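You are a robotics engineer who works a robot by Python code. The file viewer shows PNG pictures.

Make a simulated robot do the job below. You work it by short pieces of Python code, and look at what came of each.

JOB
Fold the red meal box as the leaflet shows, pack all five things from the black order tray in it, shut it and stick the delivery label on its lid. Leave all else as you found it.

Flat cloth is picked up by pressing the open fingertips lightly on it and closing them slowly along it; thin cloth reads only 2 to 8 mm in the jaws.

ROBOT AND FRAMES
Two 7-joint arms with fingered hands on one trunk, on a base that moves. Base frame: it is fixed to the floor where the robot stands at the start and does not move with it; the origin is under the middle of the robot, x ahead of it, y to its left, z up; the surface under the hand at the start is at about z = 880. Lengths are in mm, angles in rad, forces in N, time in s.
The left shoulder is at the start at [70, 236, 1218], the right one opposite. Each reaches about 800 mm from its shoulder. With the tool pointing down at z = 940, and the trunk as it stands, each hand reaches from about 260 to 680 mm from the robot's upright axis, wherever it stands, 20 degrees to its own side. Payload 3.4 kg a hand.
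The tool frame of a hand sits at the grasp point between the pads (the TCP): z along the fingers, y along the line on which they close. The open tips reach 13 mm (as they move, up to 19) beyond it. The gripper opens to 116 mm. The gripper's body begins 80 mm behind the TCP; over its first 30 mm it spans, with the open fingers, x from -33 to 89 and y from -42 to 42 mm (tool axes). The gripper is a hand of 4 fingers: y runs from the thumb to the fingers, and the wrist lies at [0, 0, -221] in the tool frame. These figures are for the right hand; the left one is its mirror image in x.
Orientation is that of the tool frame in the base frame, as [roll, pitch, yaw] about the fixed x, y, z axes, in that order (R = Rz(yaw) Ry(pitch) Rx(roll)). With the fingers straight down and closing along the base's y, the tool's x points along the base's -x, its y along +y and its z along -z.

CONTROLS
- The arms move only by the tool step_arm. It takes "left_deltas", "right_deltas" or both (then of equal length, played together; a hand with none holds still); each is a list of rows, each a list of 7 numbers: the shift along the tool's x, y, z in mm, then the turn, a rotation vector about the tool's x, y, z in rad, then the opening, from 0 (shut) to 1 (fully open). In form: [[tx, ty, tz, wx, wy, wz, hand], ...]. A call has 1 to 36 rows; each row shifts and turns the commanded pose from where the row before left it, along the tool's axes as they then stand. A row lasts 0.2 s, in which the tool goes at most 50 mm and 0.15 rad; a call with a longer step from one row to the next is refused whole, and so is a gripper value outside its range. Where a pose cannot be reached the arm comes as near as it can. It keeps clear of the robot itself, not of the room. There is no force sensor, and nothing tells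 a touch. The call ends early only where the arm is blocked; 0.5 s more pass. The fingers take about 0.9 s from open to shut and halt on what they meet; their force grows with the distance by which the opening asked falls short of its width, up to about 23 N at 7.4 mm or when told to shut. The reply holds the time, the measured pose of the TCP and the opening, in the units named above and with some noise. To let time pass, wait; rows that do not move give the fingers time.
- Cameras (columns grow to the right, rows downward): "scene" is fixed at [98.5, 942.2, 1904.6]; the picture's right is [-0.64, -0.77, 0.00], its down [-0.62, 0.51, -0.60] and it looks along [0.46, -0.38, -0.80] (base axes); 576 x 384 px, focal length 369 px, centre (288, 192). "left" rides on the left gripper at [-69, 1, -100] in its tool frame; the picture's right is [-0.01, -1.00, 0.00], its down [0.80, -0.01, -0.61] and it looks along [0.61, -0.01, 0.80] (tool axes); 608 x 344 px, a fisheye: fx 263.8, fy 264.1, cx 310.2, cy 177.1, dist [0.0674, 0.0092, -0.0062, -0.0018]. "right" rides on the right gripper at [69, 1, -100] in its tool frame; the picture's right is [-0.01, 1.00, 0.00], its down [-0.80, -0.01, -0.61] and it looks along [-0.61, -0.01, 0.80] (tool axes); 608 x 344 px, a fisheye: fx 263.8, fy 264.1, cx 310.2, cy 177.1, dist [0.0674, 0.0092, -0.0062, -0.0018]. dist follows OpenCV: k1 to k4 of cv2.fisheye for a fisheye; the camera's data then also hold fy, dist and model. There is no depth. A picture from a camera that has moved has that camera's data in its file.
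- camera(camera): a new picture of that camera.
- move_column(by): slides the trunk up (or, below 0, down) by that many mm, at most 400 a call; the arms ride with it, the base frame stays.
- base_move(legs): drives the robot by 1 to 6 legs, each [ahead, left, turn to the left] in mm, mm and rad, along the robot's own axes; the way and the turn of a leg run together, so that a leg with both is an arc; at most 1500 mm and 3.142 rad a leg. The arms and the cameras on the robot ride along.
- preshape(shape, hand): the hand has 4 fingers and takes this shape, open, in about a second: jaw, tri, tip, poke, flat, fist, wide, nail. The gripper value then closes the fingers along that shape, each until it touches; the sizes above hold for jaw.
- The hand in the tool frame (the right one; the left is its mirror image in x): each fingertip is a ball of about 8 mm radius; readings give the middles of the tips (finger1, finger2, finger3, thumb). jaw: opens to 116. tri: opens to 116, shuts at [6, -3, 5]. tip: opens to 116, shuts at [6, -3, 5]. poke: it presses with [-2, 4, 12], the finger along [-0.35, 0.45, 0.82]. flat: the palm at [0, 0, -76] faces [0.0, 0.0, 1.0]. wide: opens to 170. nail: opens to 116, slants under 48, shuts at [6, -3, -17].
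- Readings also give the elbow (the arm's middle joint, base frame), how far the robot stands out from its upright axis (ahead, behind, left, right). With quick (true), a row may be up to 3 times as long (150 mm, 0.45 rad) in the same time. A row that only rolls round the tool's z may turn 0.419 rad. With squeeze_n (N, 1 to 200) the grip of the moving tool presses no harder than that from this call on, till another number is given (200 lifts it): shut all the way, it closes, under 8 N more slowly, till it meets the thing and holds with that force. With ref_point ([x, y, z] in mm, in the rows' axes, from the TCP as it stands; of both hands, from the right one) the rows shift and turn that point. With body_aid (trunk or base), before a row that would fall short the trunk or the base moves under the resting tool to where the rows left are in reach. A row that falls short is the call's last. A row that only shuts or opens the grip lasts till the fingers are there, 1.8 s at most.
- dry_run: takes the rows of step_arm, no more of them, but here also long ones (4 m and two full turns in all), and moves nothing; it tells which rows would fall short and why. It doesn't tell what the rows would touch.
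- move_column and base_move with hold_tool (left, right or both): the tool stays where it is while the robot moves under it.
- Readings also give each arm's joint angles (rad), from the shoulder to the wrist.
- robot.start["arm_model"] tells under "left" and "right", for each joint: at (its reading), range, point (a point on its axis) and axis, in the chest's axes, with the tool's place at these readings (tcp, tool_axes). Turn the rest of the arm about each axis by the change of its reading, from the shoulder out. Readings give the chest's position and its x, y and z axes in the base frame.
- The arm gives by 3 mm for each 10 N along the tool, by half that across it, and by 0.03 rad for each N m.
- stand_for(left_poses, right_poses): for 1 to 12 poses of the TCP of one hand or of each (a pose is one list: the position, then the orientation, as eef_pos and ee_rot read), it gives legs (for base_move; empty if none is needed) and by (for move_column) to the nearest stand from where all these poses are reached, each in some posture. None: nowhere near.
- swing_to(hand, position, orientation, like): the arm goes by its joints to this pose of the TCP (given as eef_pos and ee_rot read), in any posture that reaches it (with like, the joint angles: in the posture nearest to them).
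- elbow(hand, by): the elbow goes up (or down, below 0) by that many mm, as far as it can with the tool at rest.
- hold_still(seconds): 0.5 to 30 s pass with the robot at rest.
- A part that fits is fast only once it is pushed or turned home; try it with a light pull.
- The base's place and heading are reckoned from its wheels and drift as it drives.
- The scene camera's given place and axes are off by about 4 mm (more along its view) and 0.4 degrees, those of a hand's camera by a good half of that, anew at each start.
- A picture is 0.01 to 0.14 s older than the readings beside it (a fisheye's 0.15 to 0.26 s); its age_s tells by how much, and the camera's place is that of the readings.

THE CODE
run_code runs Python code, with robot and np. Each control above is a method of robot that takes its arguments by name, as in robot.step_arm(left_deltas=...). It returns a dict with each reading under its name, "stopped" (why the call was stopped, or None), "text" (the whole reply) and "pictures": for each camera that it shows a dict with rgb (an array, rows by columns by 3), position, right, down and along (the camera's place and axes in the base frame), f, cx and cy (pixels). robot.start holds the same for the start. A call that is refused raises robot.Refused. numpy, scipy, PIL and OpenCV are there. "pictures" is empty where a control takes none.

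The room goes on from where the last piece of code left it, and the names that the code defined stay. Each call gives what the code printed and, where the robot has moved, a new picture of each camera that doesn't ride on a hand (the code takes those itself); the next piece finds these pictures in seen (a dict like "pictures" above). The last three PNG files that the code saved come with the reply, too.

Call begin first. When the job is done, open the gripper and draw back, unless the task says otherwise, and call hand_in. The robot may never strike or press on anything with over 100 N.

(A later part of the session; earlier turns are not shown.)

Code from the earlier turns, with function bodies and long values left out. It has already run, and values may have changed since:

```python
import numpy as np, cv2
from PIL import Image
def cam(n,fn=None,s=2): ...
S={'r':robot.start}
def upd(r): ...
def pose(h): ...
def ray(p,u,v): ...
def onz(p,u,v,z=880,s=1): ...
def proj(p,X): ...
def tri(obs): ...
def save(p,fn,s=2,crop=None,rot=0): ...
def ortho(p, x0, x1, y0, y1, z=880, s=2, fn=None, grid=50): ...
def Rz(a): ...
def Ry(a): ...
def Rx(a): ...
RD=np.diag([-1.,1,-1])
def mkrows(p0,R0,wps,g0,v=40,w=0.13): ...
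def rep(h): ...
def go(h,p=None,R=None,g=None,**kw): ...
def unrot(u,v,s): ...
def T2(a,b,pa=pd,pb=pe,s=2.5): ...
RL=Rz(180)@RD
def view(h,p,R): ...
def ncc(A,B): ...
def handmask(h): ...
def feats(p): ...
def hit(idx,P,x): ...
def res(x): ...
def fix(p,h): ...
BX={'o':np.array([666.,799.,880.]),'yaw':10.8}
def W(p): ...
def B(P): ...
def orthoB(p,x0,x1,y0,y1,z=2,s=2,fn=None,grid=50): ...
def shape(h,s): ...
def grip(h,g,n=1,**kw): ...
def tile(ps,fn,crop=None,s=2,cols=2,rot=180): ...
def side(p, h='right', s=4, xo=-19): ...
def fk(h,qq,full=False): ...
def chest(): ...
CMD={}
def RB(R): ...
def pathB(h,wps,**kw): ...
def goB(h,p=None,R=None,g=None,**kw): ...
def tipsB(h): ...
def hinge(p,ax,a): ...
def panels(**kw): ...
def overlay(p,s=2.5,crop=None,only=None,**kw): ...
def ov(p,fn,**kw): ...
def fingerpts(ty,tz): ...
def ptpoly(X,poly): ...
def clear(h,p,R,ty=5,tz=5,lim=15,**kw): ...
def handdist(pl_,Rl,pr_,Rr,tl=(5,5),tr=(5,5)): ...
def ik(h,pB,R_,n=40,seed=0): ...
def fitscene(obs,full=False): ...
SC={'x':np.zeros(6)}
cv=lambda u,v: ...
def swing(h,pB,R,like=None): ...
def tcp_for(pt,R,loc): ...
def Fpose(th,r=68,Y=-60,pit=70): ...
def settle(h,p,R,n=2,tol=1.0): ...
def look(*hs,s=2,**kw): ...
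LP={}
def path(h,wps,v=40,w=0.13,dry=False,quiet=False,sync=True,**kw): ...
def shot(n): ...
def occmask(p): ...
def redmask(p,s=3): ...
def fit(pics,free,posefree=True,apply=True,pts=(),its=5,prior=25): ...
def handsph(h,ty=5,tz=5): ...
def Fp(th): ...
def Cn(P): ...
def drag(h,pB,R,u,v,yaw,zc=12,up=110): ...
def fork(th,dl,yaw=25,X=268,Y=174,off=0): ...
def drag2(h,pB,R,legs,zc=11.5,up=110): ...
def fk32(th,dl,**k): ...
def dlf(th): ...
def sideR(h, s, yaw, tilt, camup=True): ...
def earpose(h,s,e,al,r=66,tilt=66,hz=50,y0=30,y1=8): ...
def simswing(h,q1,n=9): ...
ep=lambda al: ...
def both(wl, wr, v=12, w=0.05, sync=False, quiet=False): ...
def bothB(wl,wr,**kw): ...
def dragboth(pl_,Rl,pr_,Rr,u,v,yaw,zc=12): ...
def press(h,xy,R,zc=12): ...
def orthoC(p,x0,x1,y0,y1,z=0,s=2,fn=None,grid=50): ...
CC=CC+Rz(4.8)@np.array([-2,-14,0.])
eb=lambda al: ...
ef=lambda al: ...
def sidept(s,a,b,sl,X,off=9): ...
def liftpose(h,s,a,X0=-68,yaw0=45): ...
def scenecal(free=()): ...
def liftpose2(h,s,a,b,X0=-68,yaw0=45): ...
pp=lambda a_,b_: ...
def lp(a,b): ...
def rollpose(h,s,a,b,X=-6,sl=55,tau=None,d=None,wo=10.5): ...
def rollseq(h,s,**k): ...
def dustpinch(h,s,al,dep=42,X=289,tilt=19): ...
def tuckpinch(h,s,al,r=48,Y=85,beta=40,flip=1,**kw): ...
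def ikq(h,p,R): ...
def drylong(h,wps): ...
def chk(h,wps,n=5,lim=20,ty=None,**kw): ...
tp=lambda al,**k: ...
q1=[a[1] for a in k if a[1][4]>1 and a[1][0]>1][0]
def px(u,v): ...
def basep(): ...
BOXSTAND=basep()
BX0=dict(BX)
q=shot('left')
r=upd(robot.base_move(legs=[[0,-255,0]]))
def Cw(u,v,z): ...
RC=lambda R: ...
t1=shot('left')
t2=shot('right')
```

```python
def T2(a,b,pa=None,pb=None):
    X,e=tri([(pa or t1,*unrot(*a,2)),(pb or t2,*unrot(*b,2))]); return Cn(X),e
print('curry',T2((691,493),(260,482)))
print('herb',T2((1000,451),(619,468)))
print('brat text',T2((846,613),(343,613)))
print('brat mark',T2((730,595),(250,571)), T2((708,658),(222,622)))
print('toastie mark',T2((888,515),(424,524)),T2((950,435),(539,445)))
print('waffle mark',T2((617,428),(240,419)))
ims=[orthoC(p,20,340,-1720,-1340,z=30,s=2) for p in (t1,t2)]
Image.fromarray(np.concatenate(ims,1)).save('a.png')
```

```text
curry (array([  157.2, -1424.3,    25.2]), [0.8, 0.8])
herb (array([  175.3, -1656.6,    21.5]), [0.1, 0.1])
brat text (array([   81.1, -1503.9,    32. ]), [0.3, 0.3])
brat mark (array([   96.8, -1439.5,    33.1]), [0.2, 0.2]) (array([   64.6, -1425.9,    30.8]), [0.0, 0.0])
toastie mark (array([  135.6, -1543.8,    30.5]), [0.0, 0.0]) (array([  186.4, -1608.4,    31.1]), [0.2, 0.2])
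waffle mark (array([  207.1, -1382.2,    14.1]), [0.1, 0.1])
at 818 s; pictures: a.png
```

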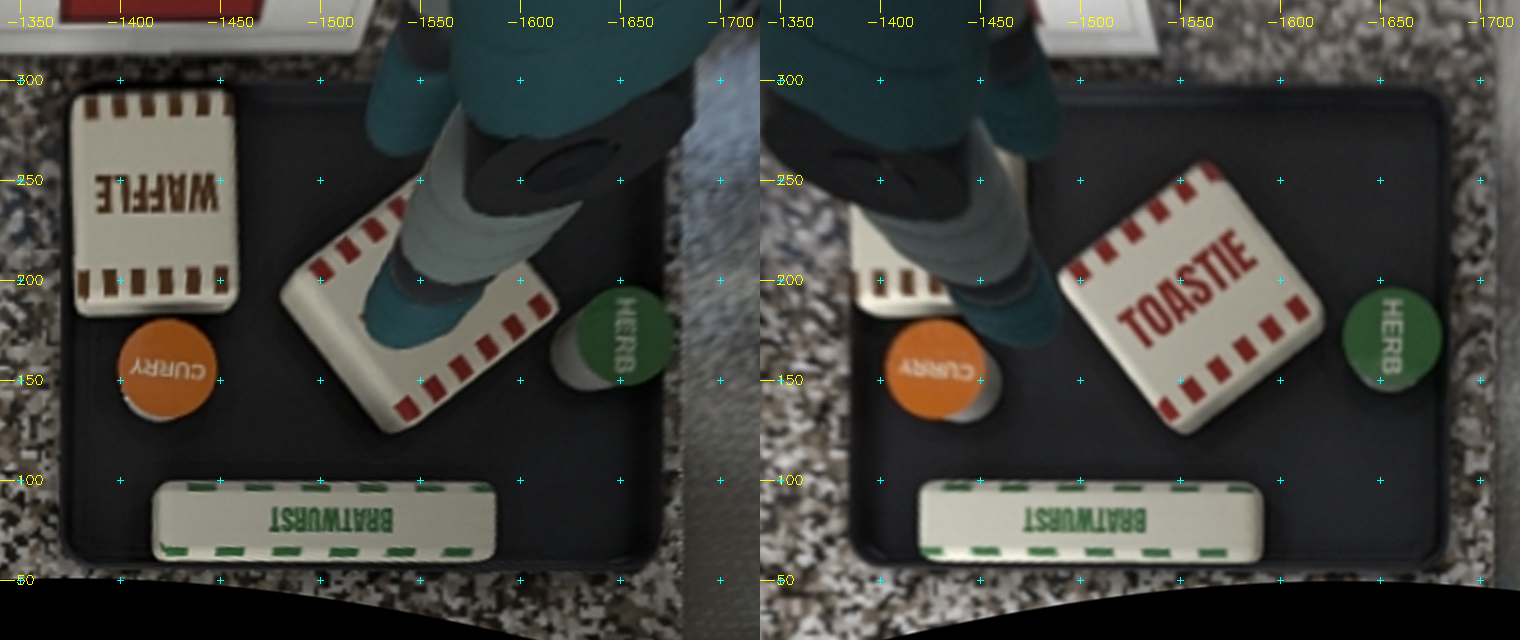

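```python
go('right',Cw(100,-1800,230),RC(RD),quiet=True)
TV=[]
for u,v,z in ((150,-1420,130),(150,-1490,130),(110,-1590,140),(70,-1470,140)):
    go('left',Cw(u,v,z),RC(RL),quiet=True); upd(robot.hold_still(seconds=.5)); TV.append(shot('left'))
save(TV[0],'c.png',s=2,rot=180); save(TV[1],'d.png',s=2,rot=180)
def gray(p,box,z):
    im=orthoC(p,*box,z=z,s=1,grid=0).astype(np.float32).mean(2); return im-cv2.GaussianBlur(im,(0,0),6)
def sweep(pa,pb,box,zs):
    sc=[np.corrcoef(gray(pa,box,z).ravel(),gray(pb,box,z).ravel())[0,1] for z in zs]; i=int(np.argmax(sc)); return zs[i],round(sc[i],2)
zs=np.arange(-10,45,.5)
print('waffle',sweep(TV[0],TV[1],(225,270,-1450,-1390),zs),sweep(TV[0],TV[3],(225,270,-1450,-1390),zs))
print('curry',sweep(TV[0],TV[3],(142,172,-1443,-1405),zs),sweep(t1,TV[0],(142,172,-1443,-1405),zs))
print('toastie',sweep(TV[1],TV[2],(165,220,-1580,-1525),zs),sweep(TV[3],TV[2],(165,220,-1580,-1525),zs))
print('brat',sweep(TV[3],t1,(68,95,-1545,-1465),zs),sweep(TV[3],TV[2],(68,95,-1545,-1465),zs))
print('counter',sweep(TV[0],t1,(200,280,-1360,-1330),zs))
```

```text
waffle (np.float64(21.5), np.float64(0.78)) (np.float64(19.5), np.float64(0.96))
curry (np.float64(19.5), np.float64(0.89)) (np.float64(32.0), np.float64(0.9))
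toastie (np.float64(30.0), np.float64(0.71)) (np.float64(27.5), np.float64(0.87))
brat (np.float64(31.0), np.float64(0.67)) (np.float64(30.0), np.float64(0.71))
counter (np.float64(3.5), np.float64(0.93))
at 828 s; pictures: scene, c.png, d.png
```

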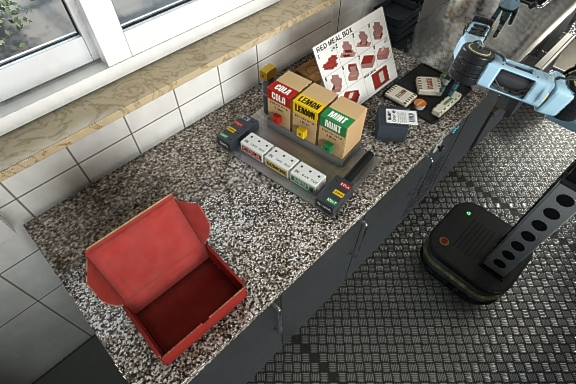

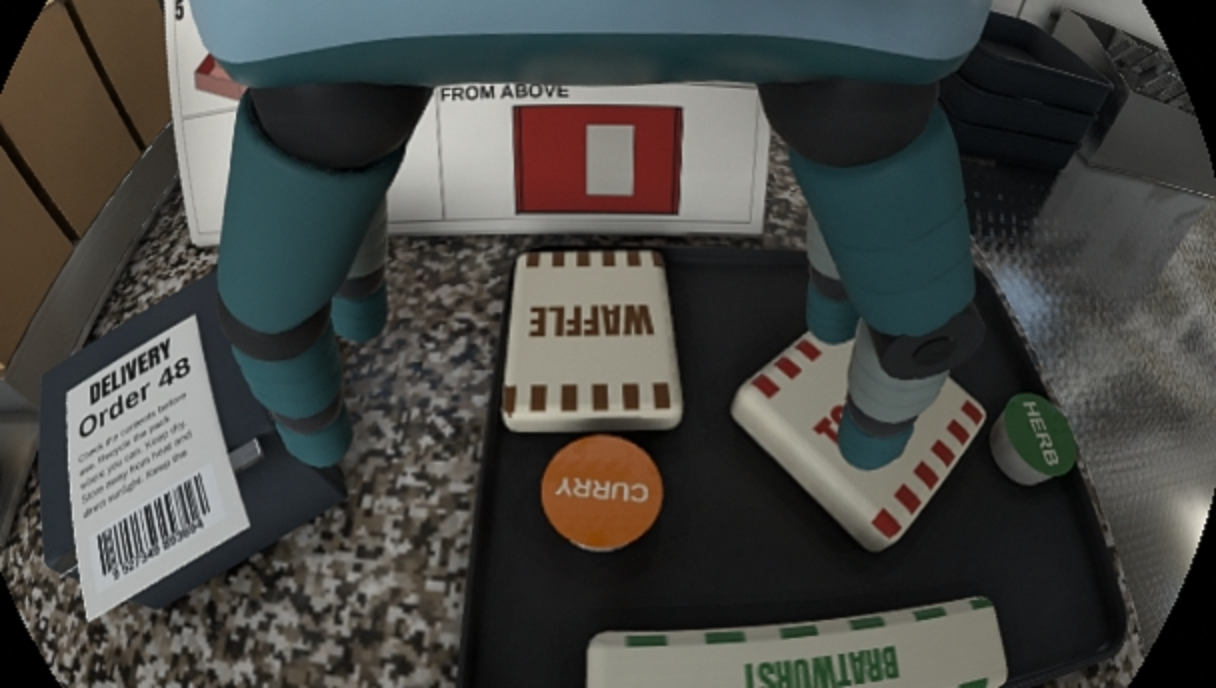

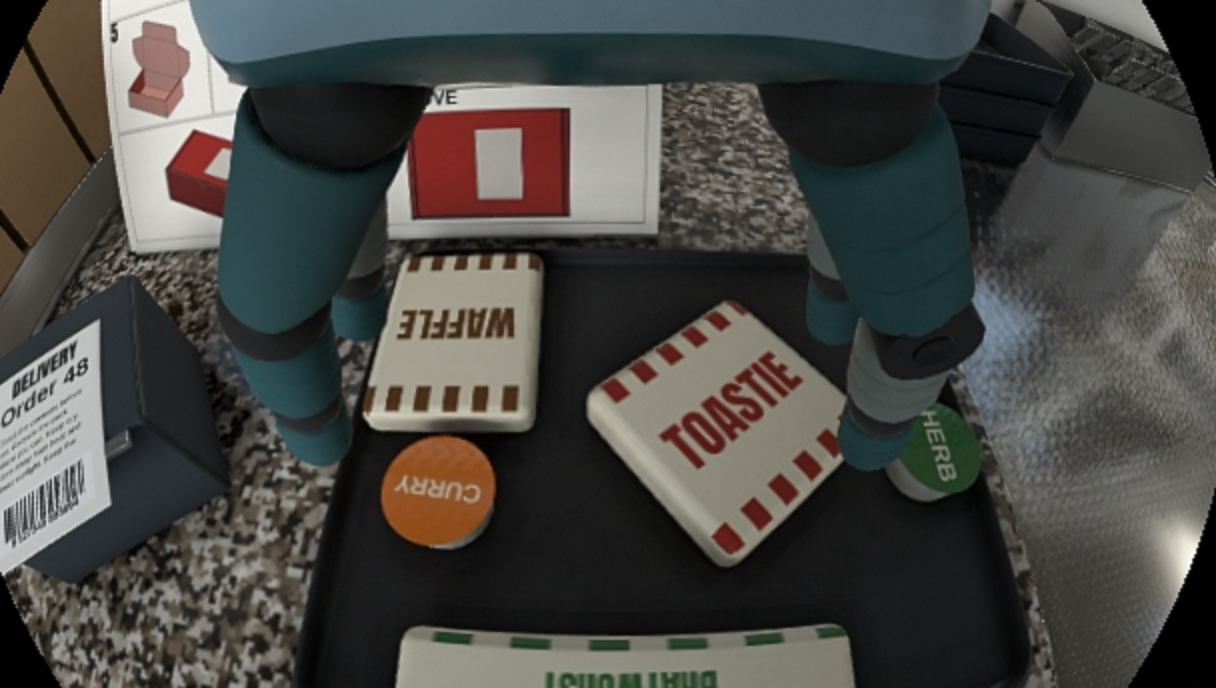

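```python
def gam(p,g=.5):
    q=dict(p); q['rgb']=(255*(p['rgb']/255.)**g).astype(np.uint8); return q
print('curry',sweep(TV[0],TV[1],(142,172,-1443,-1405),zs),'herb',sweep(TV[2],TV[1],(155,190,-1665,-1640),zs),sweep(TV[2],t2,(155,190,-1665,-1640),zs))
print('counter',sweep(TV[0],TV[1],(305,320,-1640,-1570),zs))
ims=[orthoC(gam(p),110,330,-1520,-1330,z=21,s=3) for p in (TV[0],TV[1])]
Image.fromarray(np.concatenate(ims,1)).save('a.png')
ims=[orthoC(gam(p),30,290,-1700,-1390,z=30,s=2.4) for p in (TV[2],TV[3])]
Image.fromarray(np.concatenate(ims,1)).save('b.png')
save(gam(TV[2]),'c.png',s=2,rot=180)
```

```text
curry (np.float64(22.5), np.float64(0.57)) herb (np.float64(24.0), np.float64(0.49)) (np.float64(27.0), np.float64(0.92))
counter (np.float64(24.5), np.float64(0.1))
at 828 s; pictures: a.png, b.png, c.png
```

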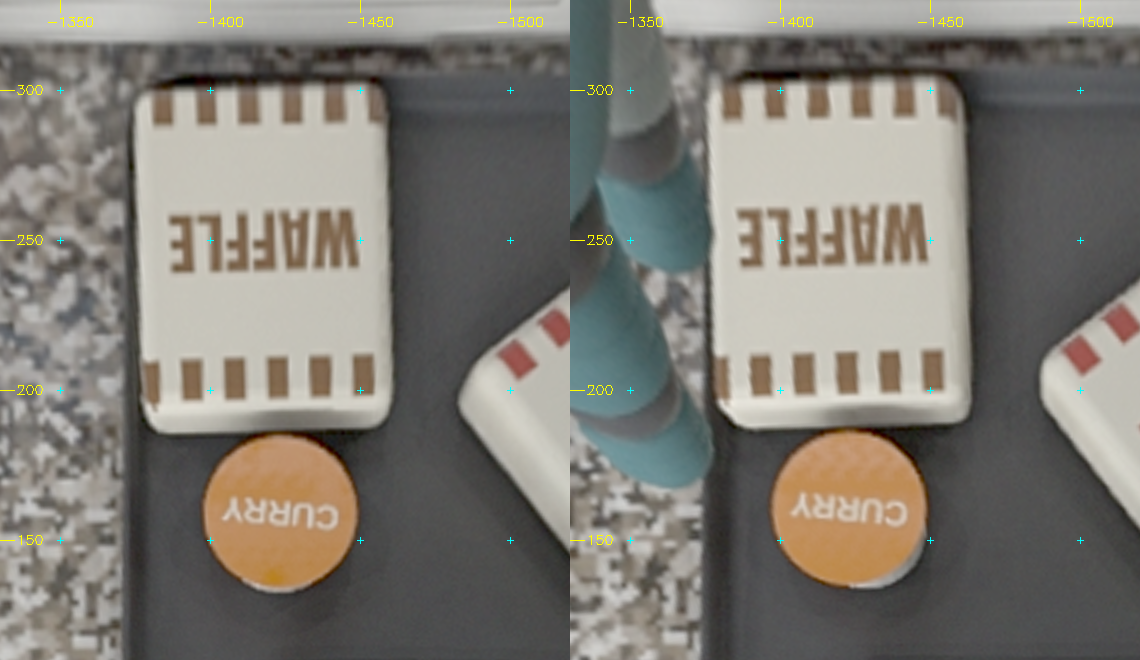

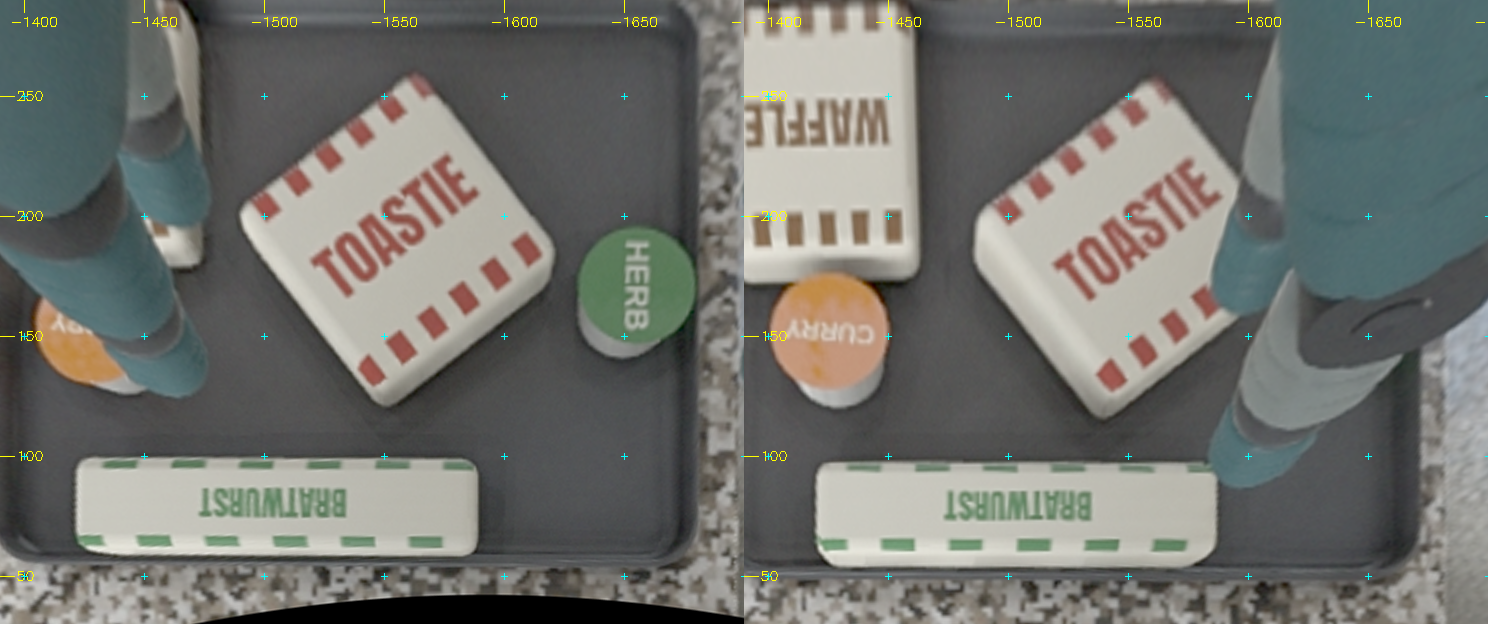

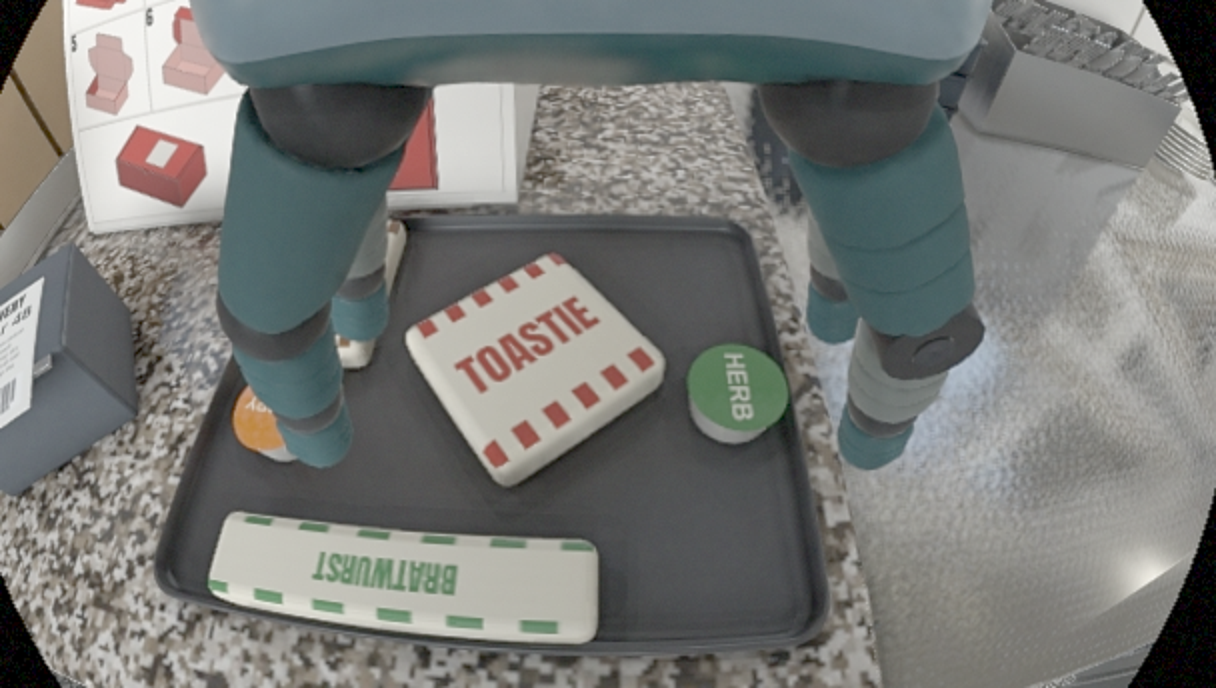

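```python
def goC(h,p,R=None,g=None,**kw):
    kw.setdefault('quiet',True); r=go(h,Cw(*p),None if R is None else RC(R),g=g,**kw)
    if not kw.get('dry'): print(h,'atC',Cn(pose(h)[0]),'w',S['r'][h+'_width'])
    return r
def settleC(h,p,R,n=2,tol=1.):
    for i in range(n):
        upd(robot.hold_still(seconds=.5))
        if np.linalg.norm(Cn(pose(h)[0])-p)<tol: break
        go(h,Cw(*p),RC(R),quiet=True)
    CMD[h]=(Cw(*p),RC(R))
def topview(h,z,fn='a.png',half=90,s=4,g=.6):
    q=shot(h); LP[h]=q; P,R=pose(h); c=Cn(P); box=(c[0]-half,c[0]+half,c[1]-half,c[1]+half)
    im=orthoC(gam(q,g),*box,z=z,s=s,grid=25)
    for t in S['r'][h+'_fingertips']:
        x=Cn(P+R@np.array(t)); cv2.circle(im,(int((box[3]-x[1])*s),int((box[1]-x[0])*s)),8*s,(255,0,255),2)
    cv2.drawMarker(im,(half*s,half*s),(255,0,255),cv2.MARKER_CROSS,30,2)
    im2=np.array(Image.fromarray(gam(q,g)['rgb']).rotate(180).resize((912,516),Image.BICUBIC)); pad=np.zeros((im.shape[0],912,3),np.uint8); pad[:516]=im2[:im.shape[0]]
    Image.fromarray(np.concatenate([im,pad],1)).save(fn); return q
goC('left',(70,-1330,200),RL)
upd(robot.move_column(by=-50))
Rt=Rz(38)@RD
goC('right',(150,-1600,170),Rt,1); goC('right',(191,-1555,85),Rt); settleC('right',(191,-1555,85),Rt)
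topview('right',29); rep('right')
```

```text
left atC [   71.5 -1329.4   197.5] w 115.9
right atC [  150.  -1600.3   171.1] w 116.0
right atC [  192.5 -1554.2    86.5] w 116.0
right [ 706.8 -380.9  964.5] x [-0.73, -0.68, 0.0] y [-0.68, 0.73, -0.0] z [0.0, -0.0, -1.0] w 116.0 q [1.53, 0.17, -1.6, 1.11, 1.55, -1.52, -1.3]
at 836 s; pictures: scene, a.png
```

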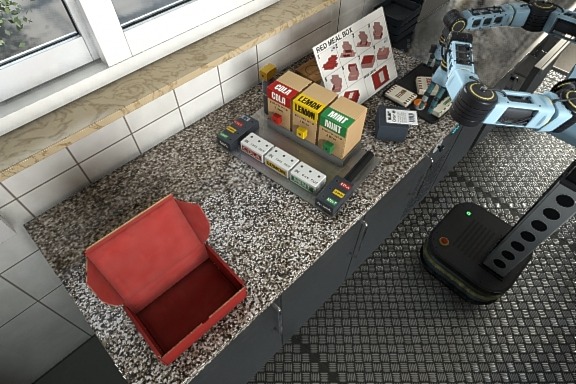

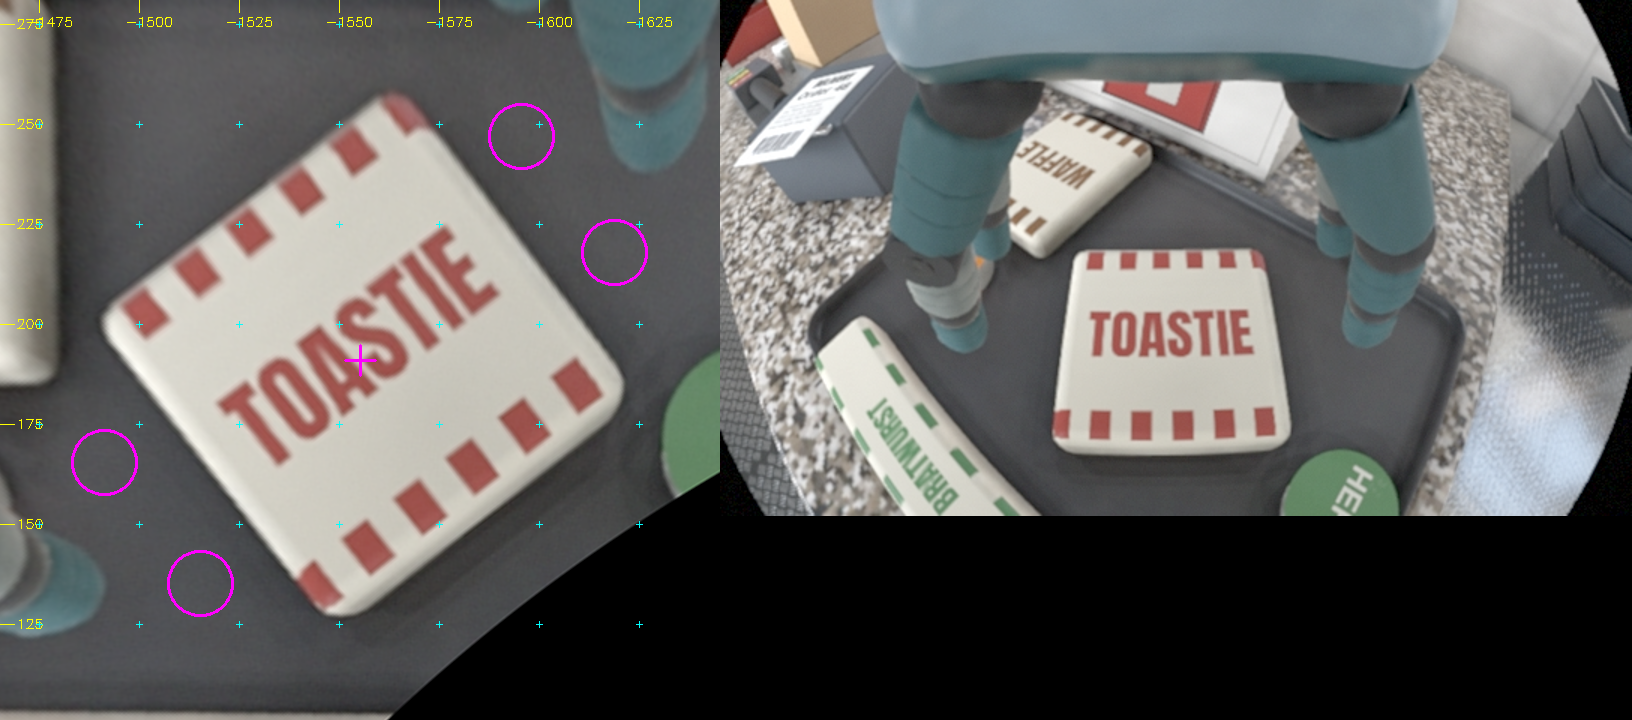

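```python
goC('right',(192.5,-1556,45),Rt,v=15); settleC('right',(192.5,-1556,45),Rt)
goC('right',(192.5,-1556,22),Rt,v=10,sync=False)
grip('right',0,squeeze_n=12)
goC('right',(192.5,-1556,60),Rt,v=10,sync=False)
topview('right',29+38)
```

```text
right atC [  191.  -1555.9    44.6] w 116.0
right atC [  191.7 -1556.2    20.4] w 116.0
right w 97.6 [[19.3, 56.2, 4.9], [-18.7, 56.2, 5.4], [-19.3, -55.9, 4.8], [19.7, -55.9, 4.6]]
right atC [  192.4 -1555.9    58.6] w 97.3
at 843 s; pictures: scene, a.png
```

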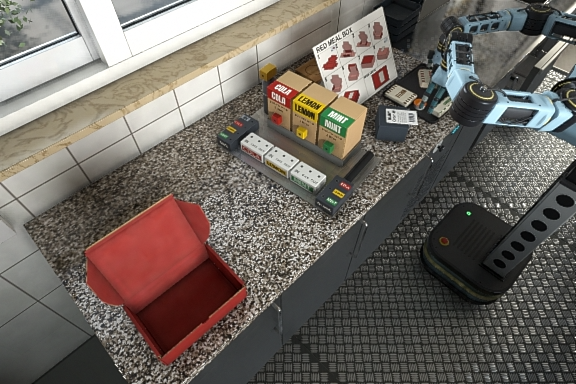

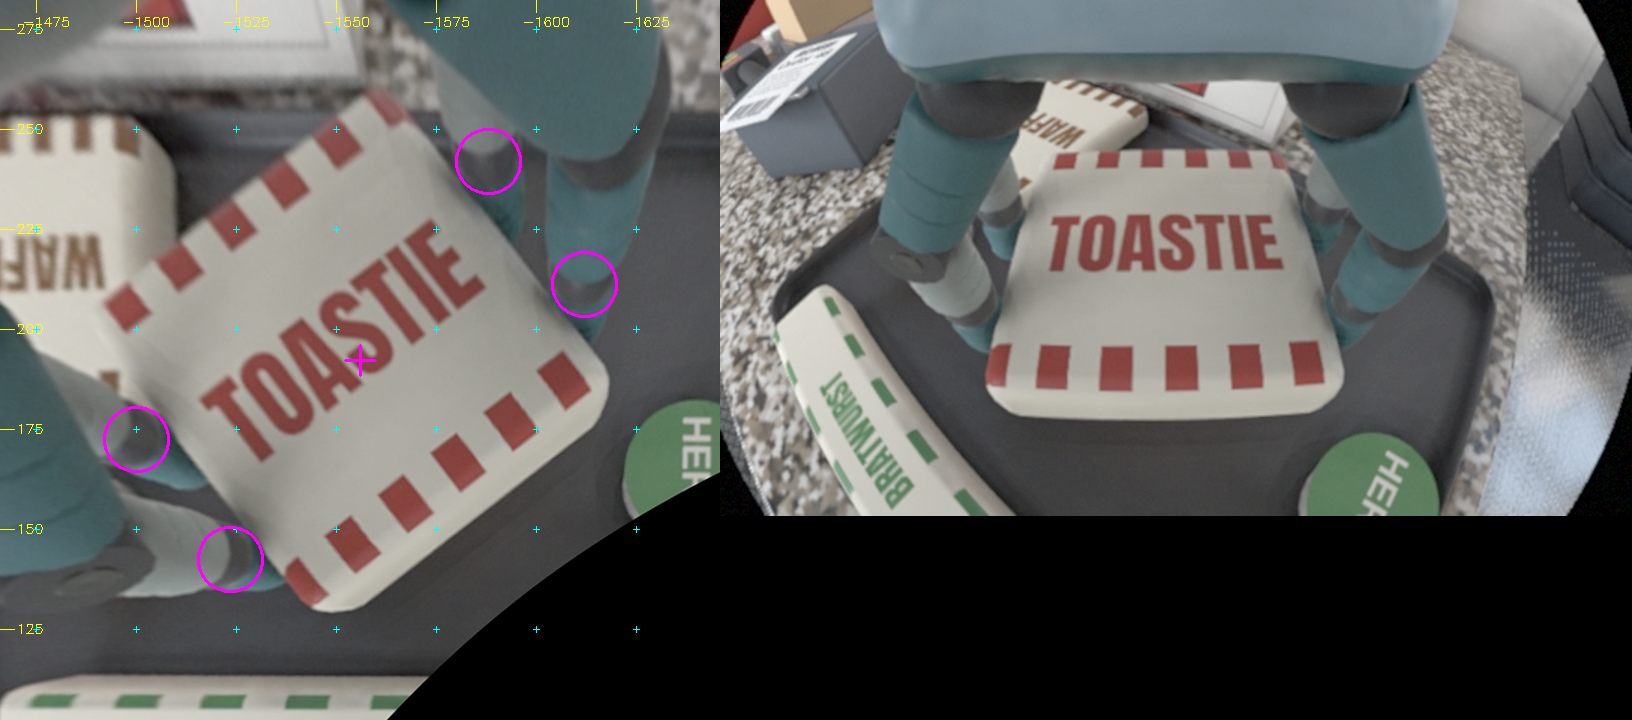

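```python
goC('right',(180,-1570,160),Rt,v=25,sync=False); goC('right',(80,-1770,260),RD,v=30,sync=False)
Rb=Rz(90)@RL
goC('left',(85,-1440,160),Rb,.6); goC('left',(80,-1505,85),Rb); settleC('left',(80,-1505,85),Rb)
topview('left',31,half=100,s=3); rep('left')
```

```text
right atC [  180.1 -1569.3   159.9] w 97.3
right atC [   77.7 -1767.5   260. ] w 97.3
left atC [   84.6 -1439.3   158. ] w 70.0
left atC [   83.8 -1507.4    87. ] w 69.9
left [ 592.2 -339.2  965.4] x [-0.08, 1.0, -0.0] y [1.0, 0.08, 0.0] z [0.0, -0.0, -1.0] w 69.9 q [1.76, 0.36, -1.85, 1.71, 1.72, -1.33, 1.32]
at 854 s; pictures: scene, a.png
```

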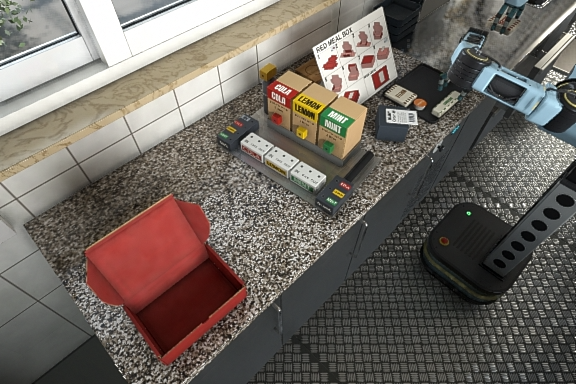

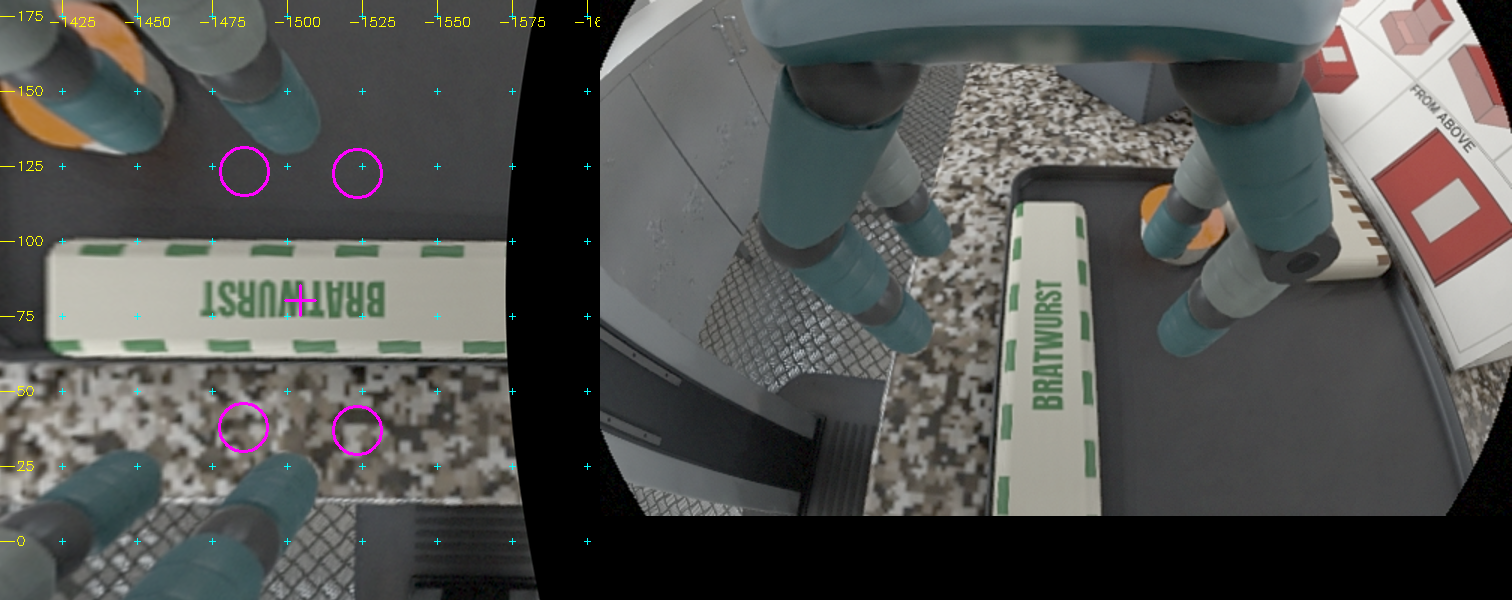

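```python
goC('left',(82,-1505,45),Rb,v=15); settleC('left',(82,-1505,45),Rb)
goC('left',(82,-1505,29.5),Rb,v=8,sync=False); upd(robot.hold_still(seconds=.5)); print(Cn(pose('left')[0]))
goC('left',(118,-1505,29.5),Rb,v=5,sync=False)
goC('left',(104,-1505,29.5),Rb,g=.5,v=8,sync=False)
topview('left',31,half=100,s=3)
```

```text
left atC [   83.1 -1504.7    45.6] w 69.9
left atC [   80.4 -1505.5    30.1] w 69.9
[   80.5 -1505.7    29.9]
left atC [  114.4 -1506.     29.4] w 70.7
left atC [  101.9 -1506.5    29.5] w 60.1
at 862 s; pictures: scene, a.png
```

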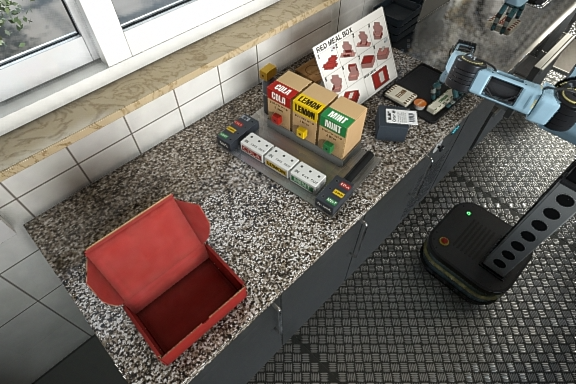

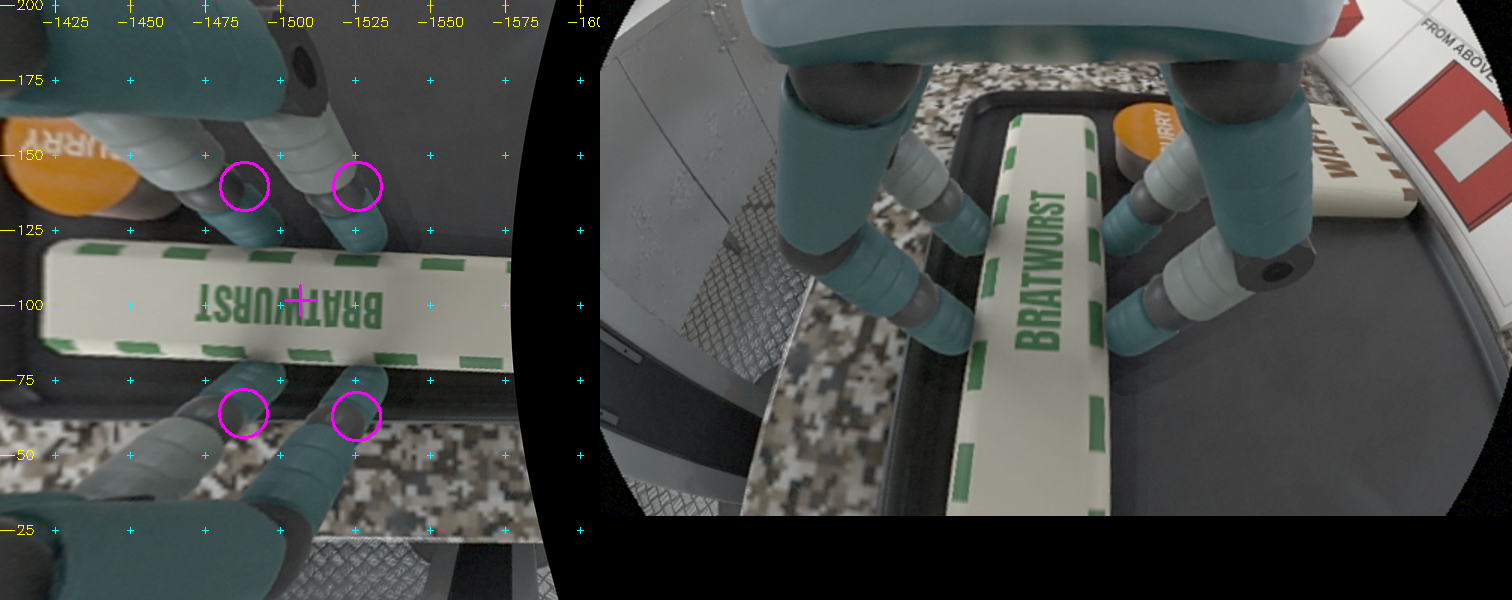

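```python
grip('left',.4,squeeze_n=12); settleC('left',(101.5,-1505,29.5),Rb)
goC('left',(101.5,-1505,22.5),Rb,v=4,sync=False)
grip('left',0); zb=Cn(pose('left')[0])[2]; print(zb)
goC('left',(101.5,-1505,70),Rb,v=10,sync=False)
topview('left',31+47,half=100,s=3)
```

```text
left w 46.7 [[-18.9, 30.6, 3.8], [19.1, 31.0, 3.5], [19.2, -31.1, 4.1], [-19.2, -31.1, 3.6]]
left atC [  101.4 -1504.6    22.2] w 47.0
left w 36.3 [[-19.2, 26.0, 3.9], [18.8, 26.7, 4.7], [18.6, -25.5, 4.2], [-19.7, -25.6, 3.5]]
22.100000000000023
left atC [  100.1 -1504.9    68.5] w 36.6
at 868 s; pictures: scene, a.png
```

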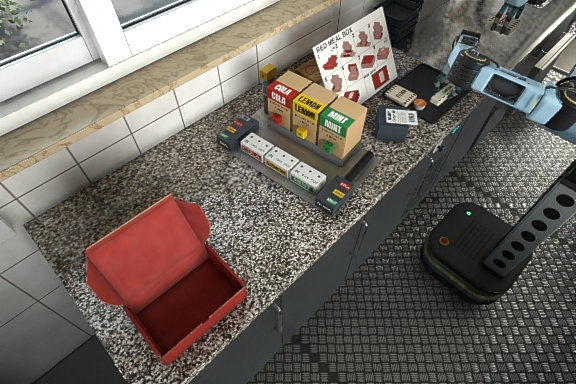

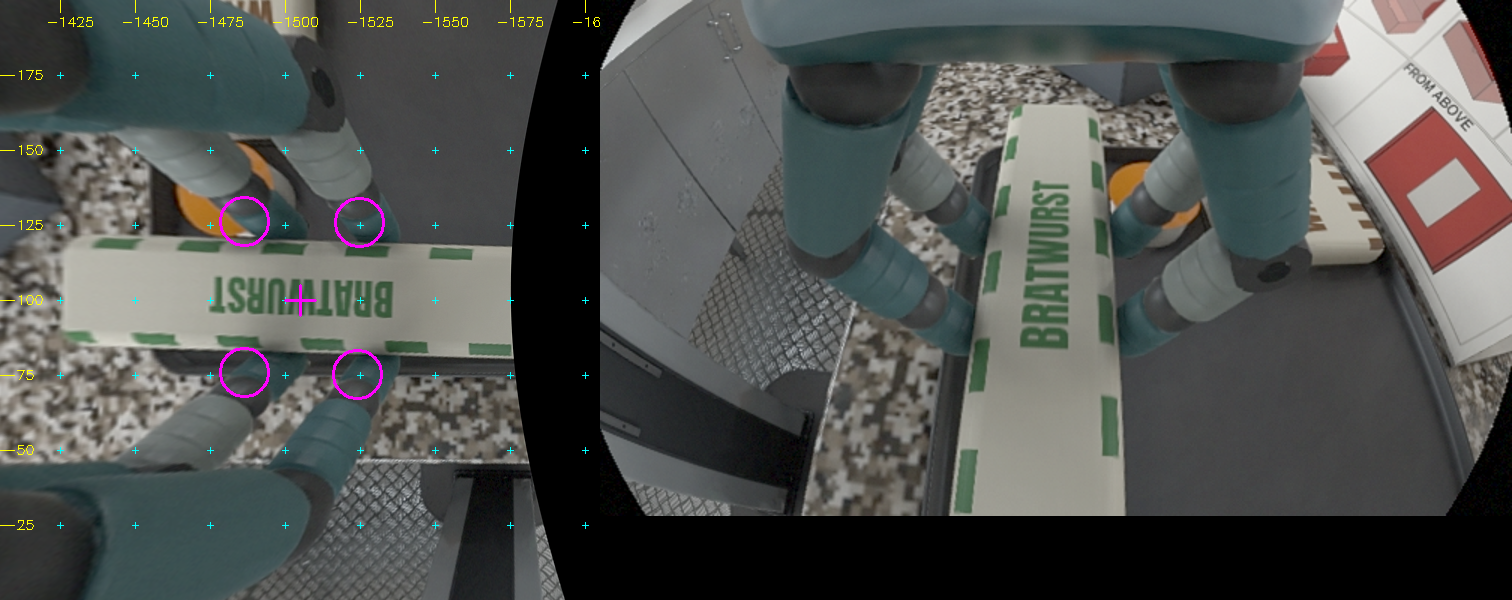

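```python
goC('left',(90,-1490,170),Rb,v=25,sync=False); goC('left',(60,-1310,260),Rb,v=30,sync=False)
upd(robot.move_column(by=50)); TRAYSTAND=basep()
r=upd(robot.base_move(legs=[[0,1275,0.012]])); print(r['stopped'],basep().tolist(),Cn([*basep()[:2],880]),r['left_width'],r['right_width'])
upd(robot.move_column(by=-30))
CMD.clear()
look('scene','left','right')
```

```text
left atC [   88.8 -1492.8   169.1] w 36.6
left atC [   60.9 -1310.1   260.7] w 36.6
None [57.6, 903.2, 0.078] [-348.3 -221.3    0. ] 36.6 97.4
at 881 s; pictures: scene, s.png, left.png, right.png
```

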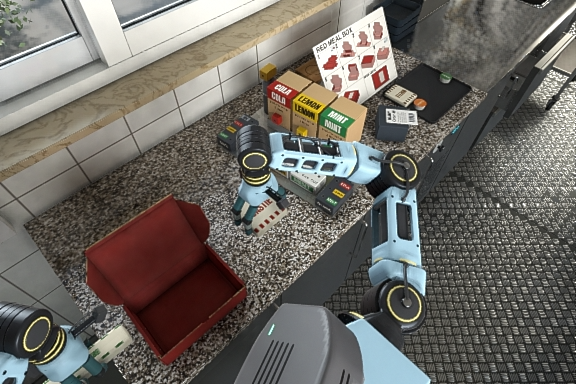

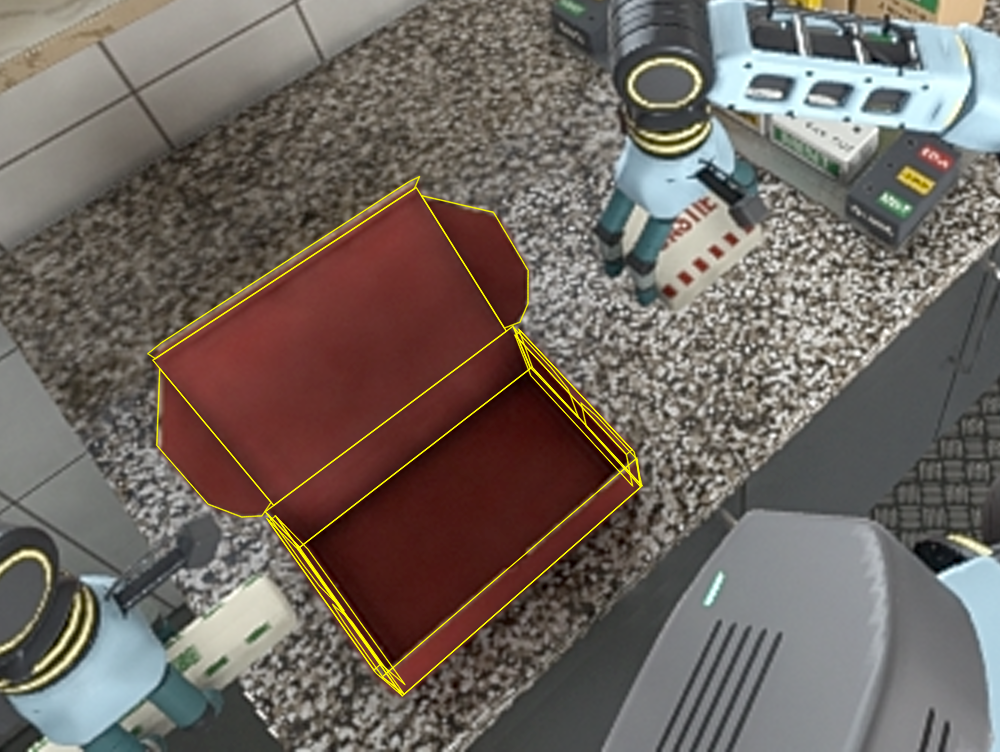

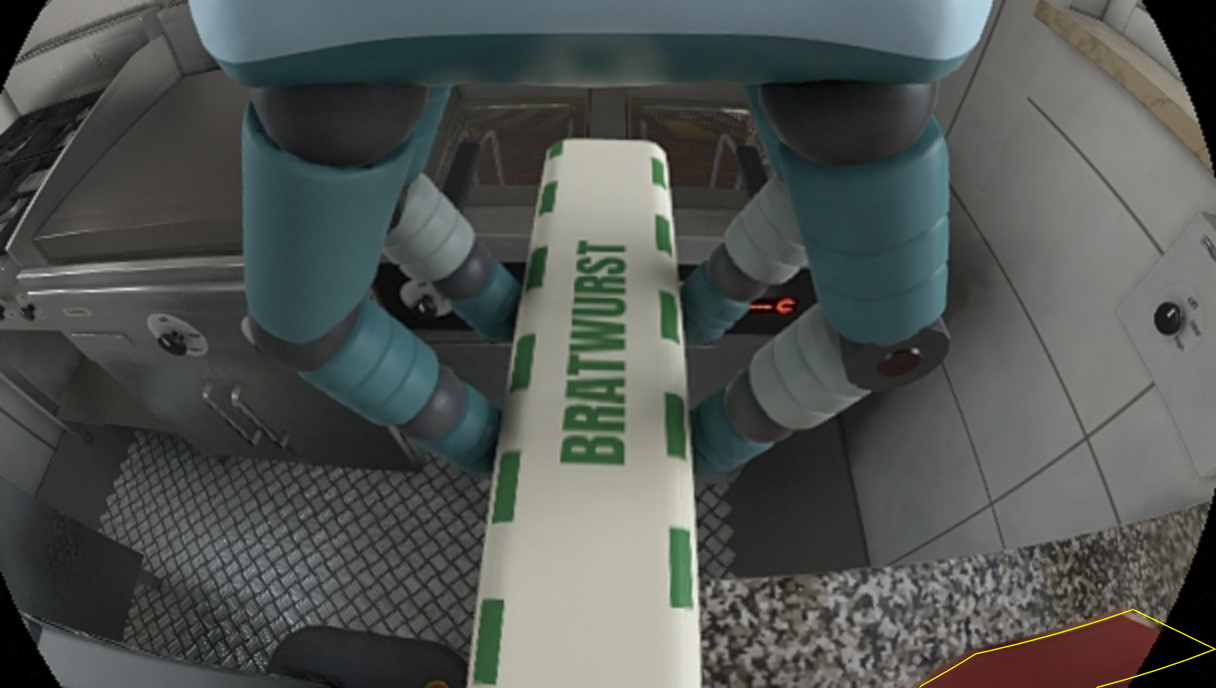

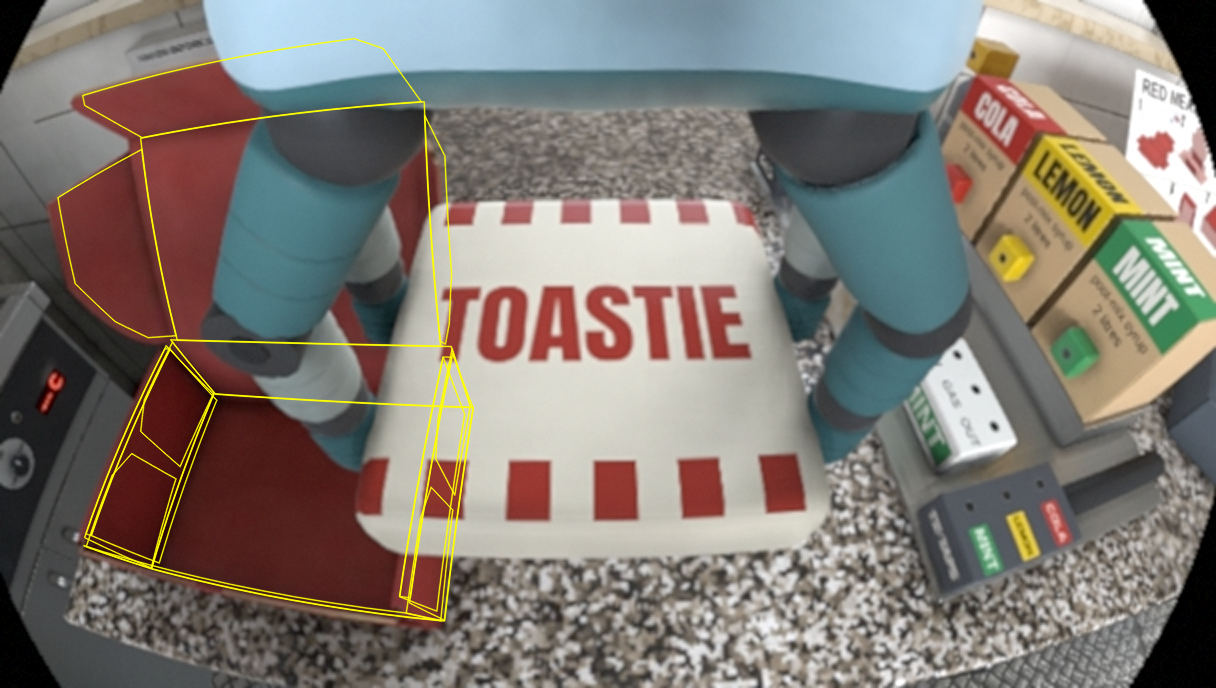

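```python
HELD={'left':(86,19,14),'right':(49,49,13)}  # half sizes along tool x, y, z
def shotH(n):
    p=shot(n); sp=[p['occ']]
    for h,hs in HELD.items():
        if hs is None: continue
        P,R=pose(h); g=np.array([[x,y,5] for x in np.linspace(-hs[0]+8,hs[0]-8,9) for y in np.linspace(-hs[1]+8,hs[1]-8,5)]); sp.append(np.c_[P+g@R.T,np.full(len(g),hs[2]+5)])
    p['occ']=np.concatenate(sp); LP[n]=p; return p
upd(robot.hold_still(seconds=.5)); a=shotH('right')
fit([a],[],its=7)
goB('left',[-10,20,200],Rb,v=30); upd(robot.hold_still(seconds=.5)); b=shotH('left')
fit([a,b],['lid'],its=7,prior=5)
ov(a,'right.png',s=2); ov(b,'left.png',s=2); print(BX)
```

```text
fit d [-6.5  8.4 -0.5] {} n [175] med 0.71
left atB [ -9.   19.  198.8] errB [ 1.  -1.  -1.2] rot 0.3 w 36.6
fit d [ 0.1 -0.4 -0. ] {'lid': '-27.9±0.2'} n [172, 19] med 0.76
{'o': array([545.5, 944.7, 880. ]), 'yaw': np.float64(3.017891070129365)}
at 884 s; pictures: scene, right.png, left.png
```

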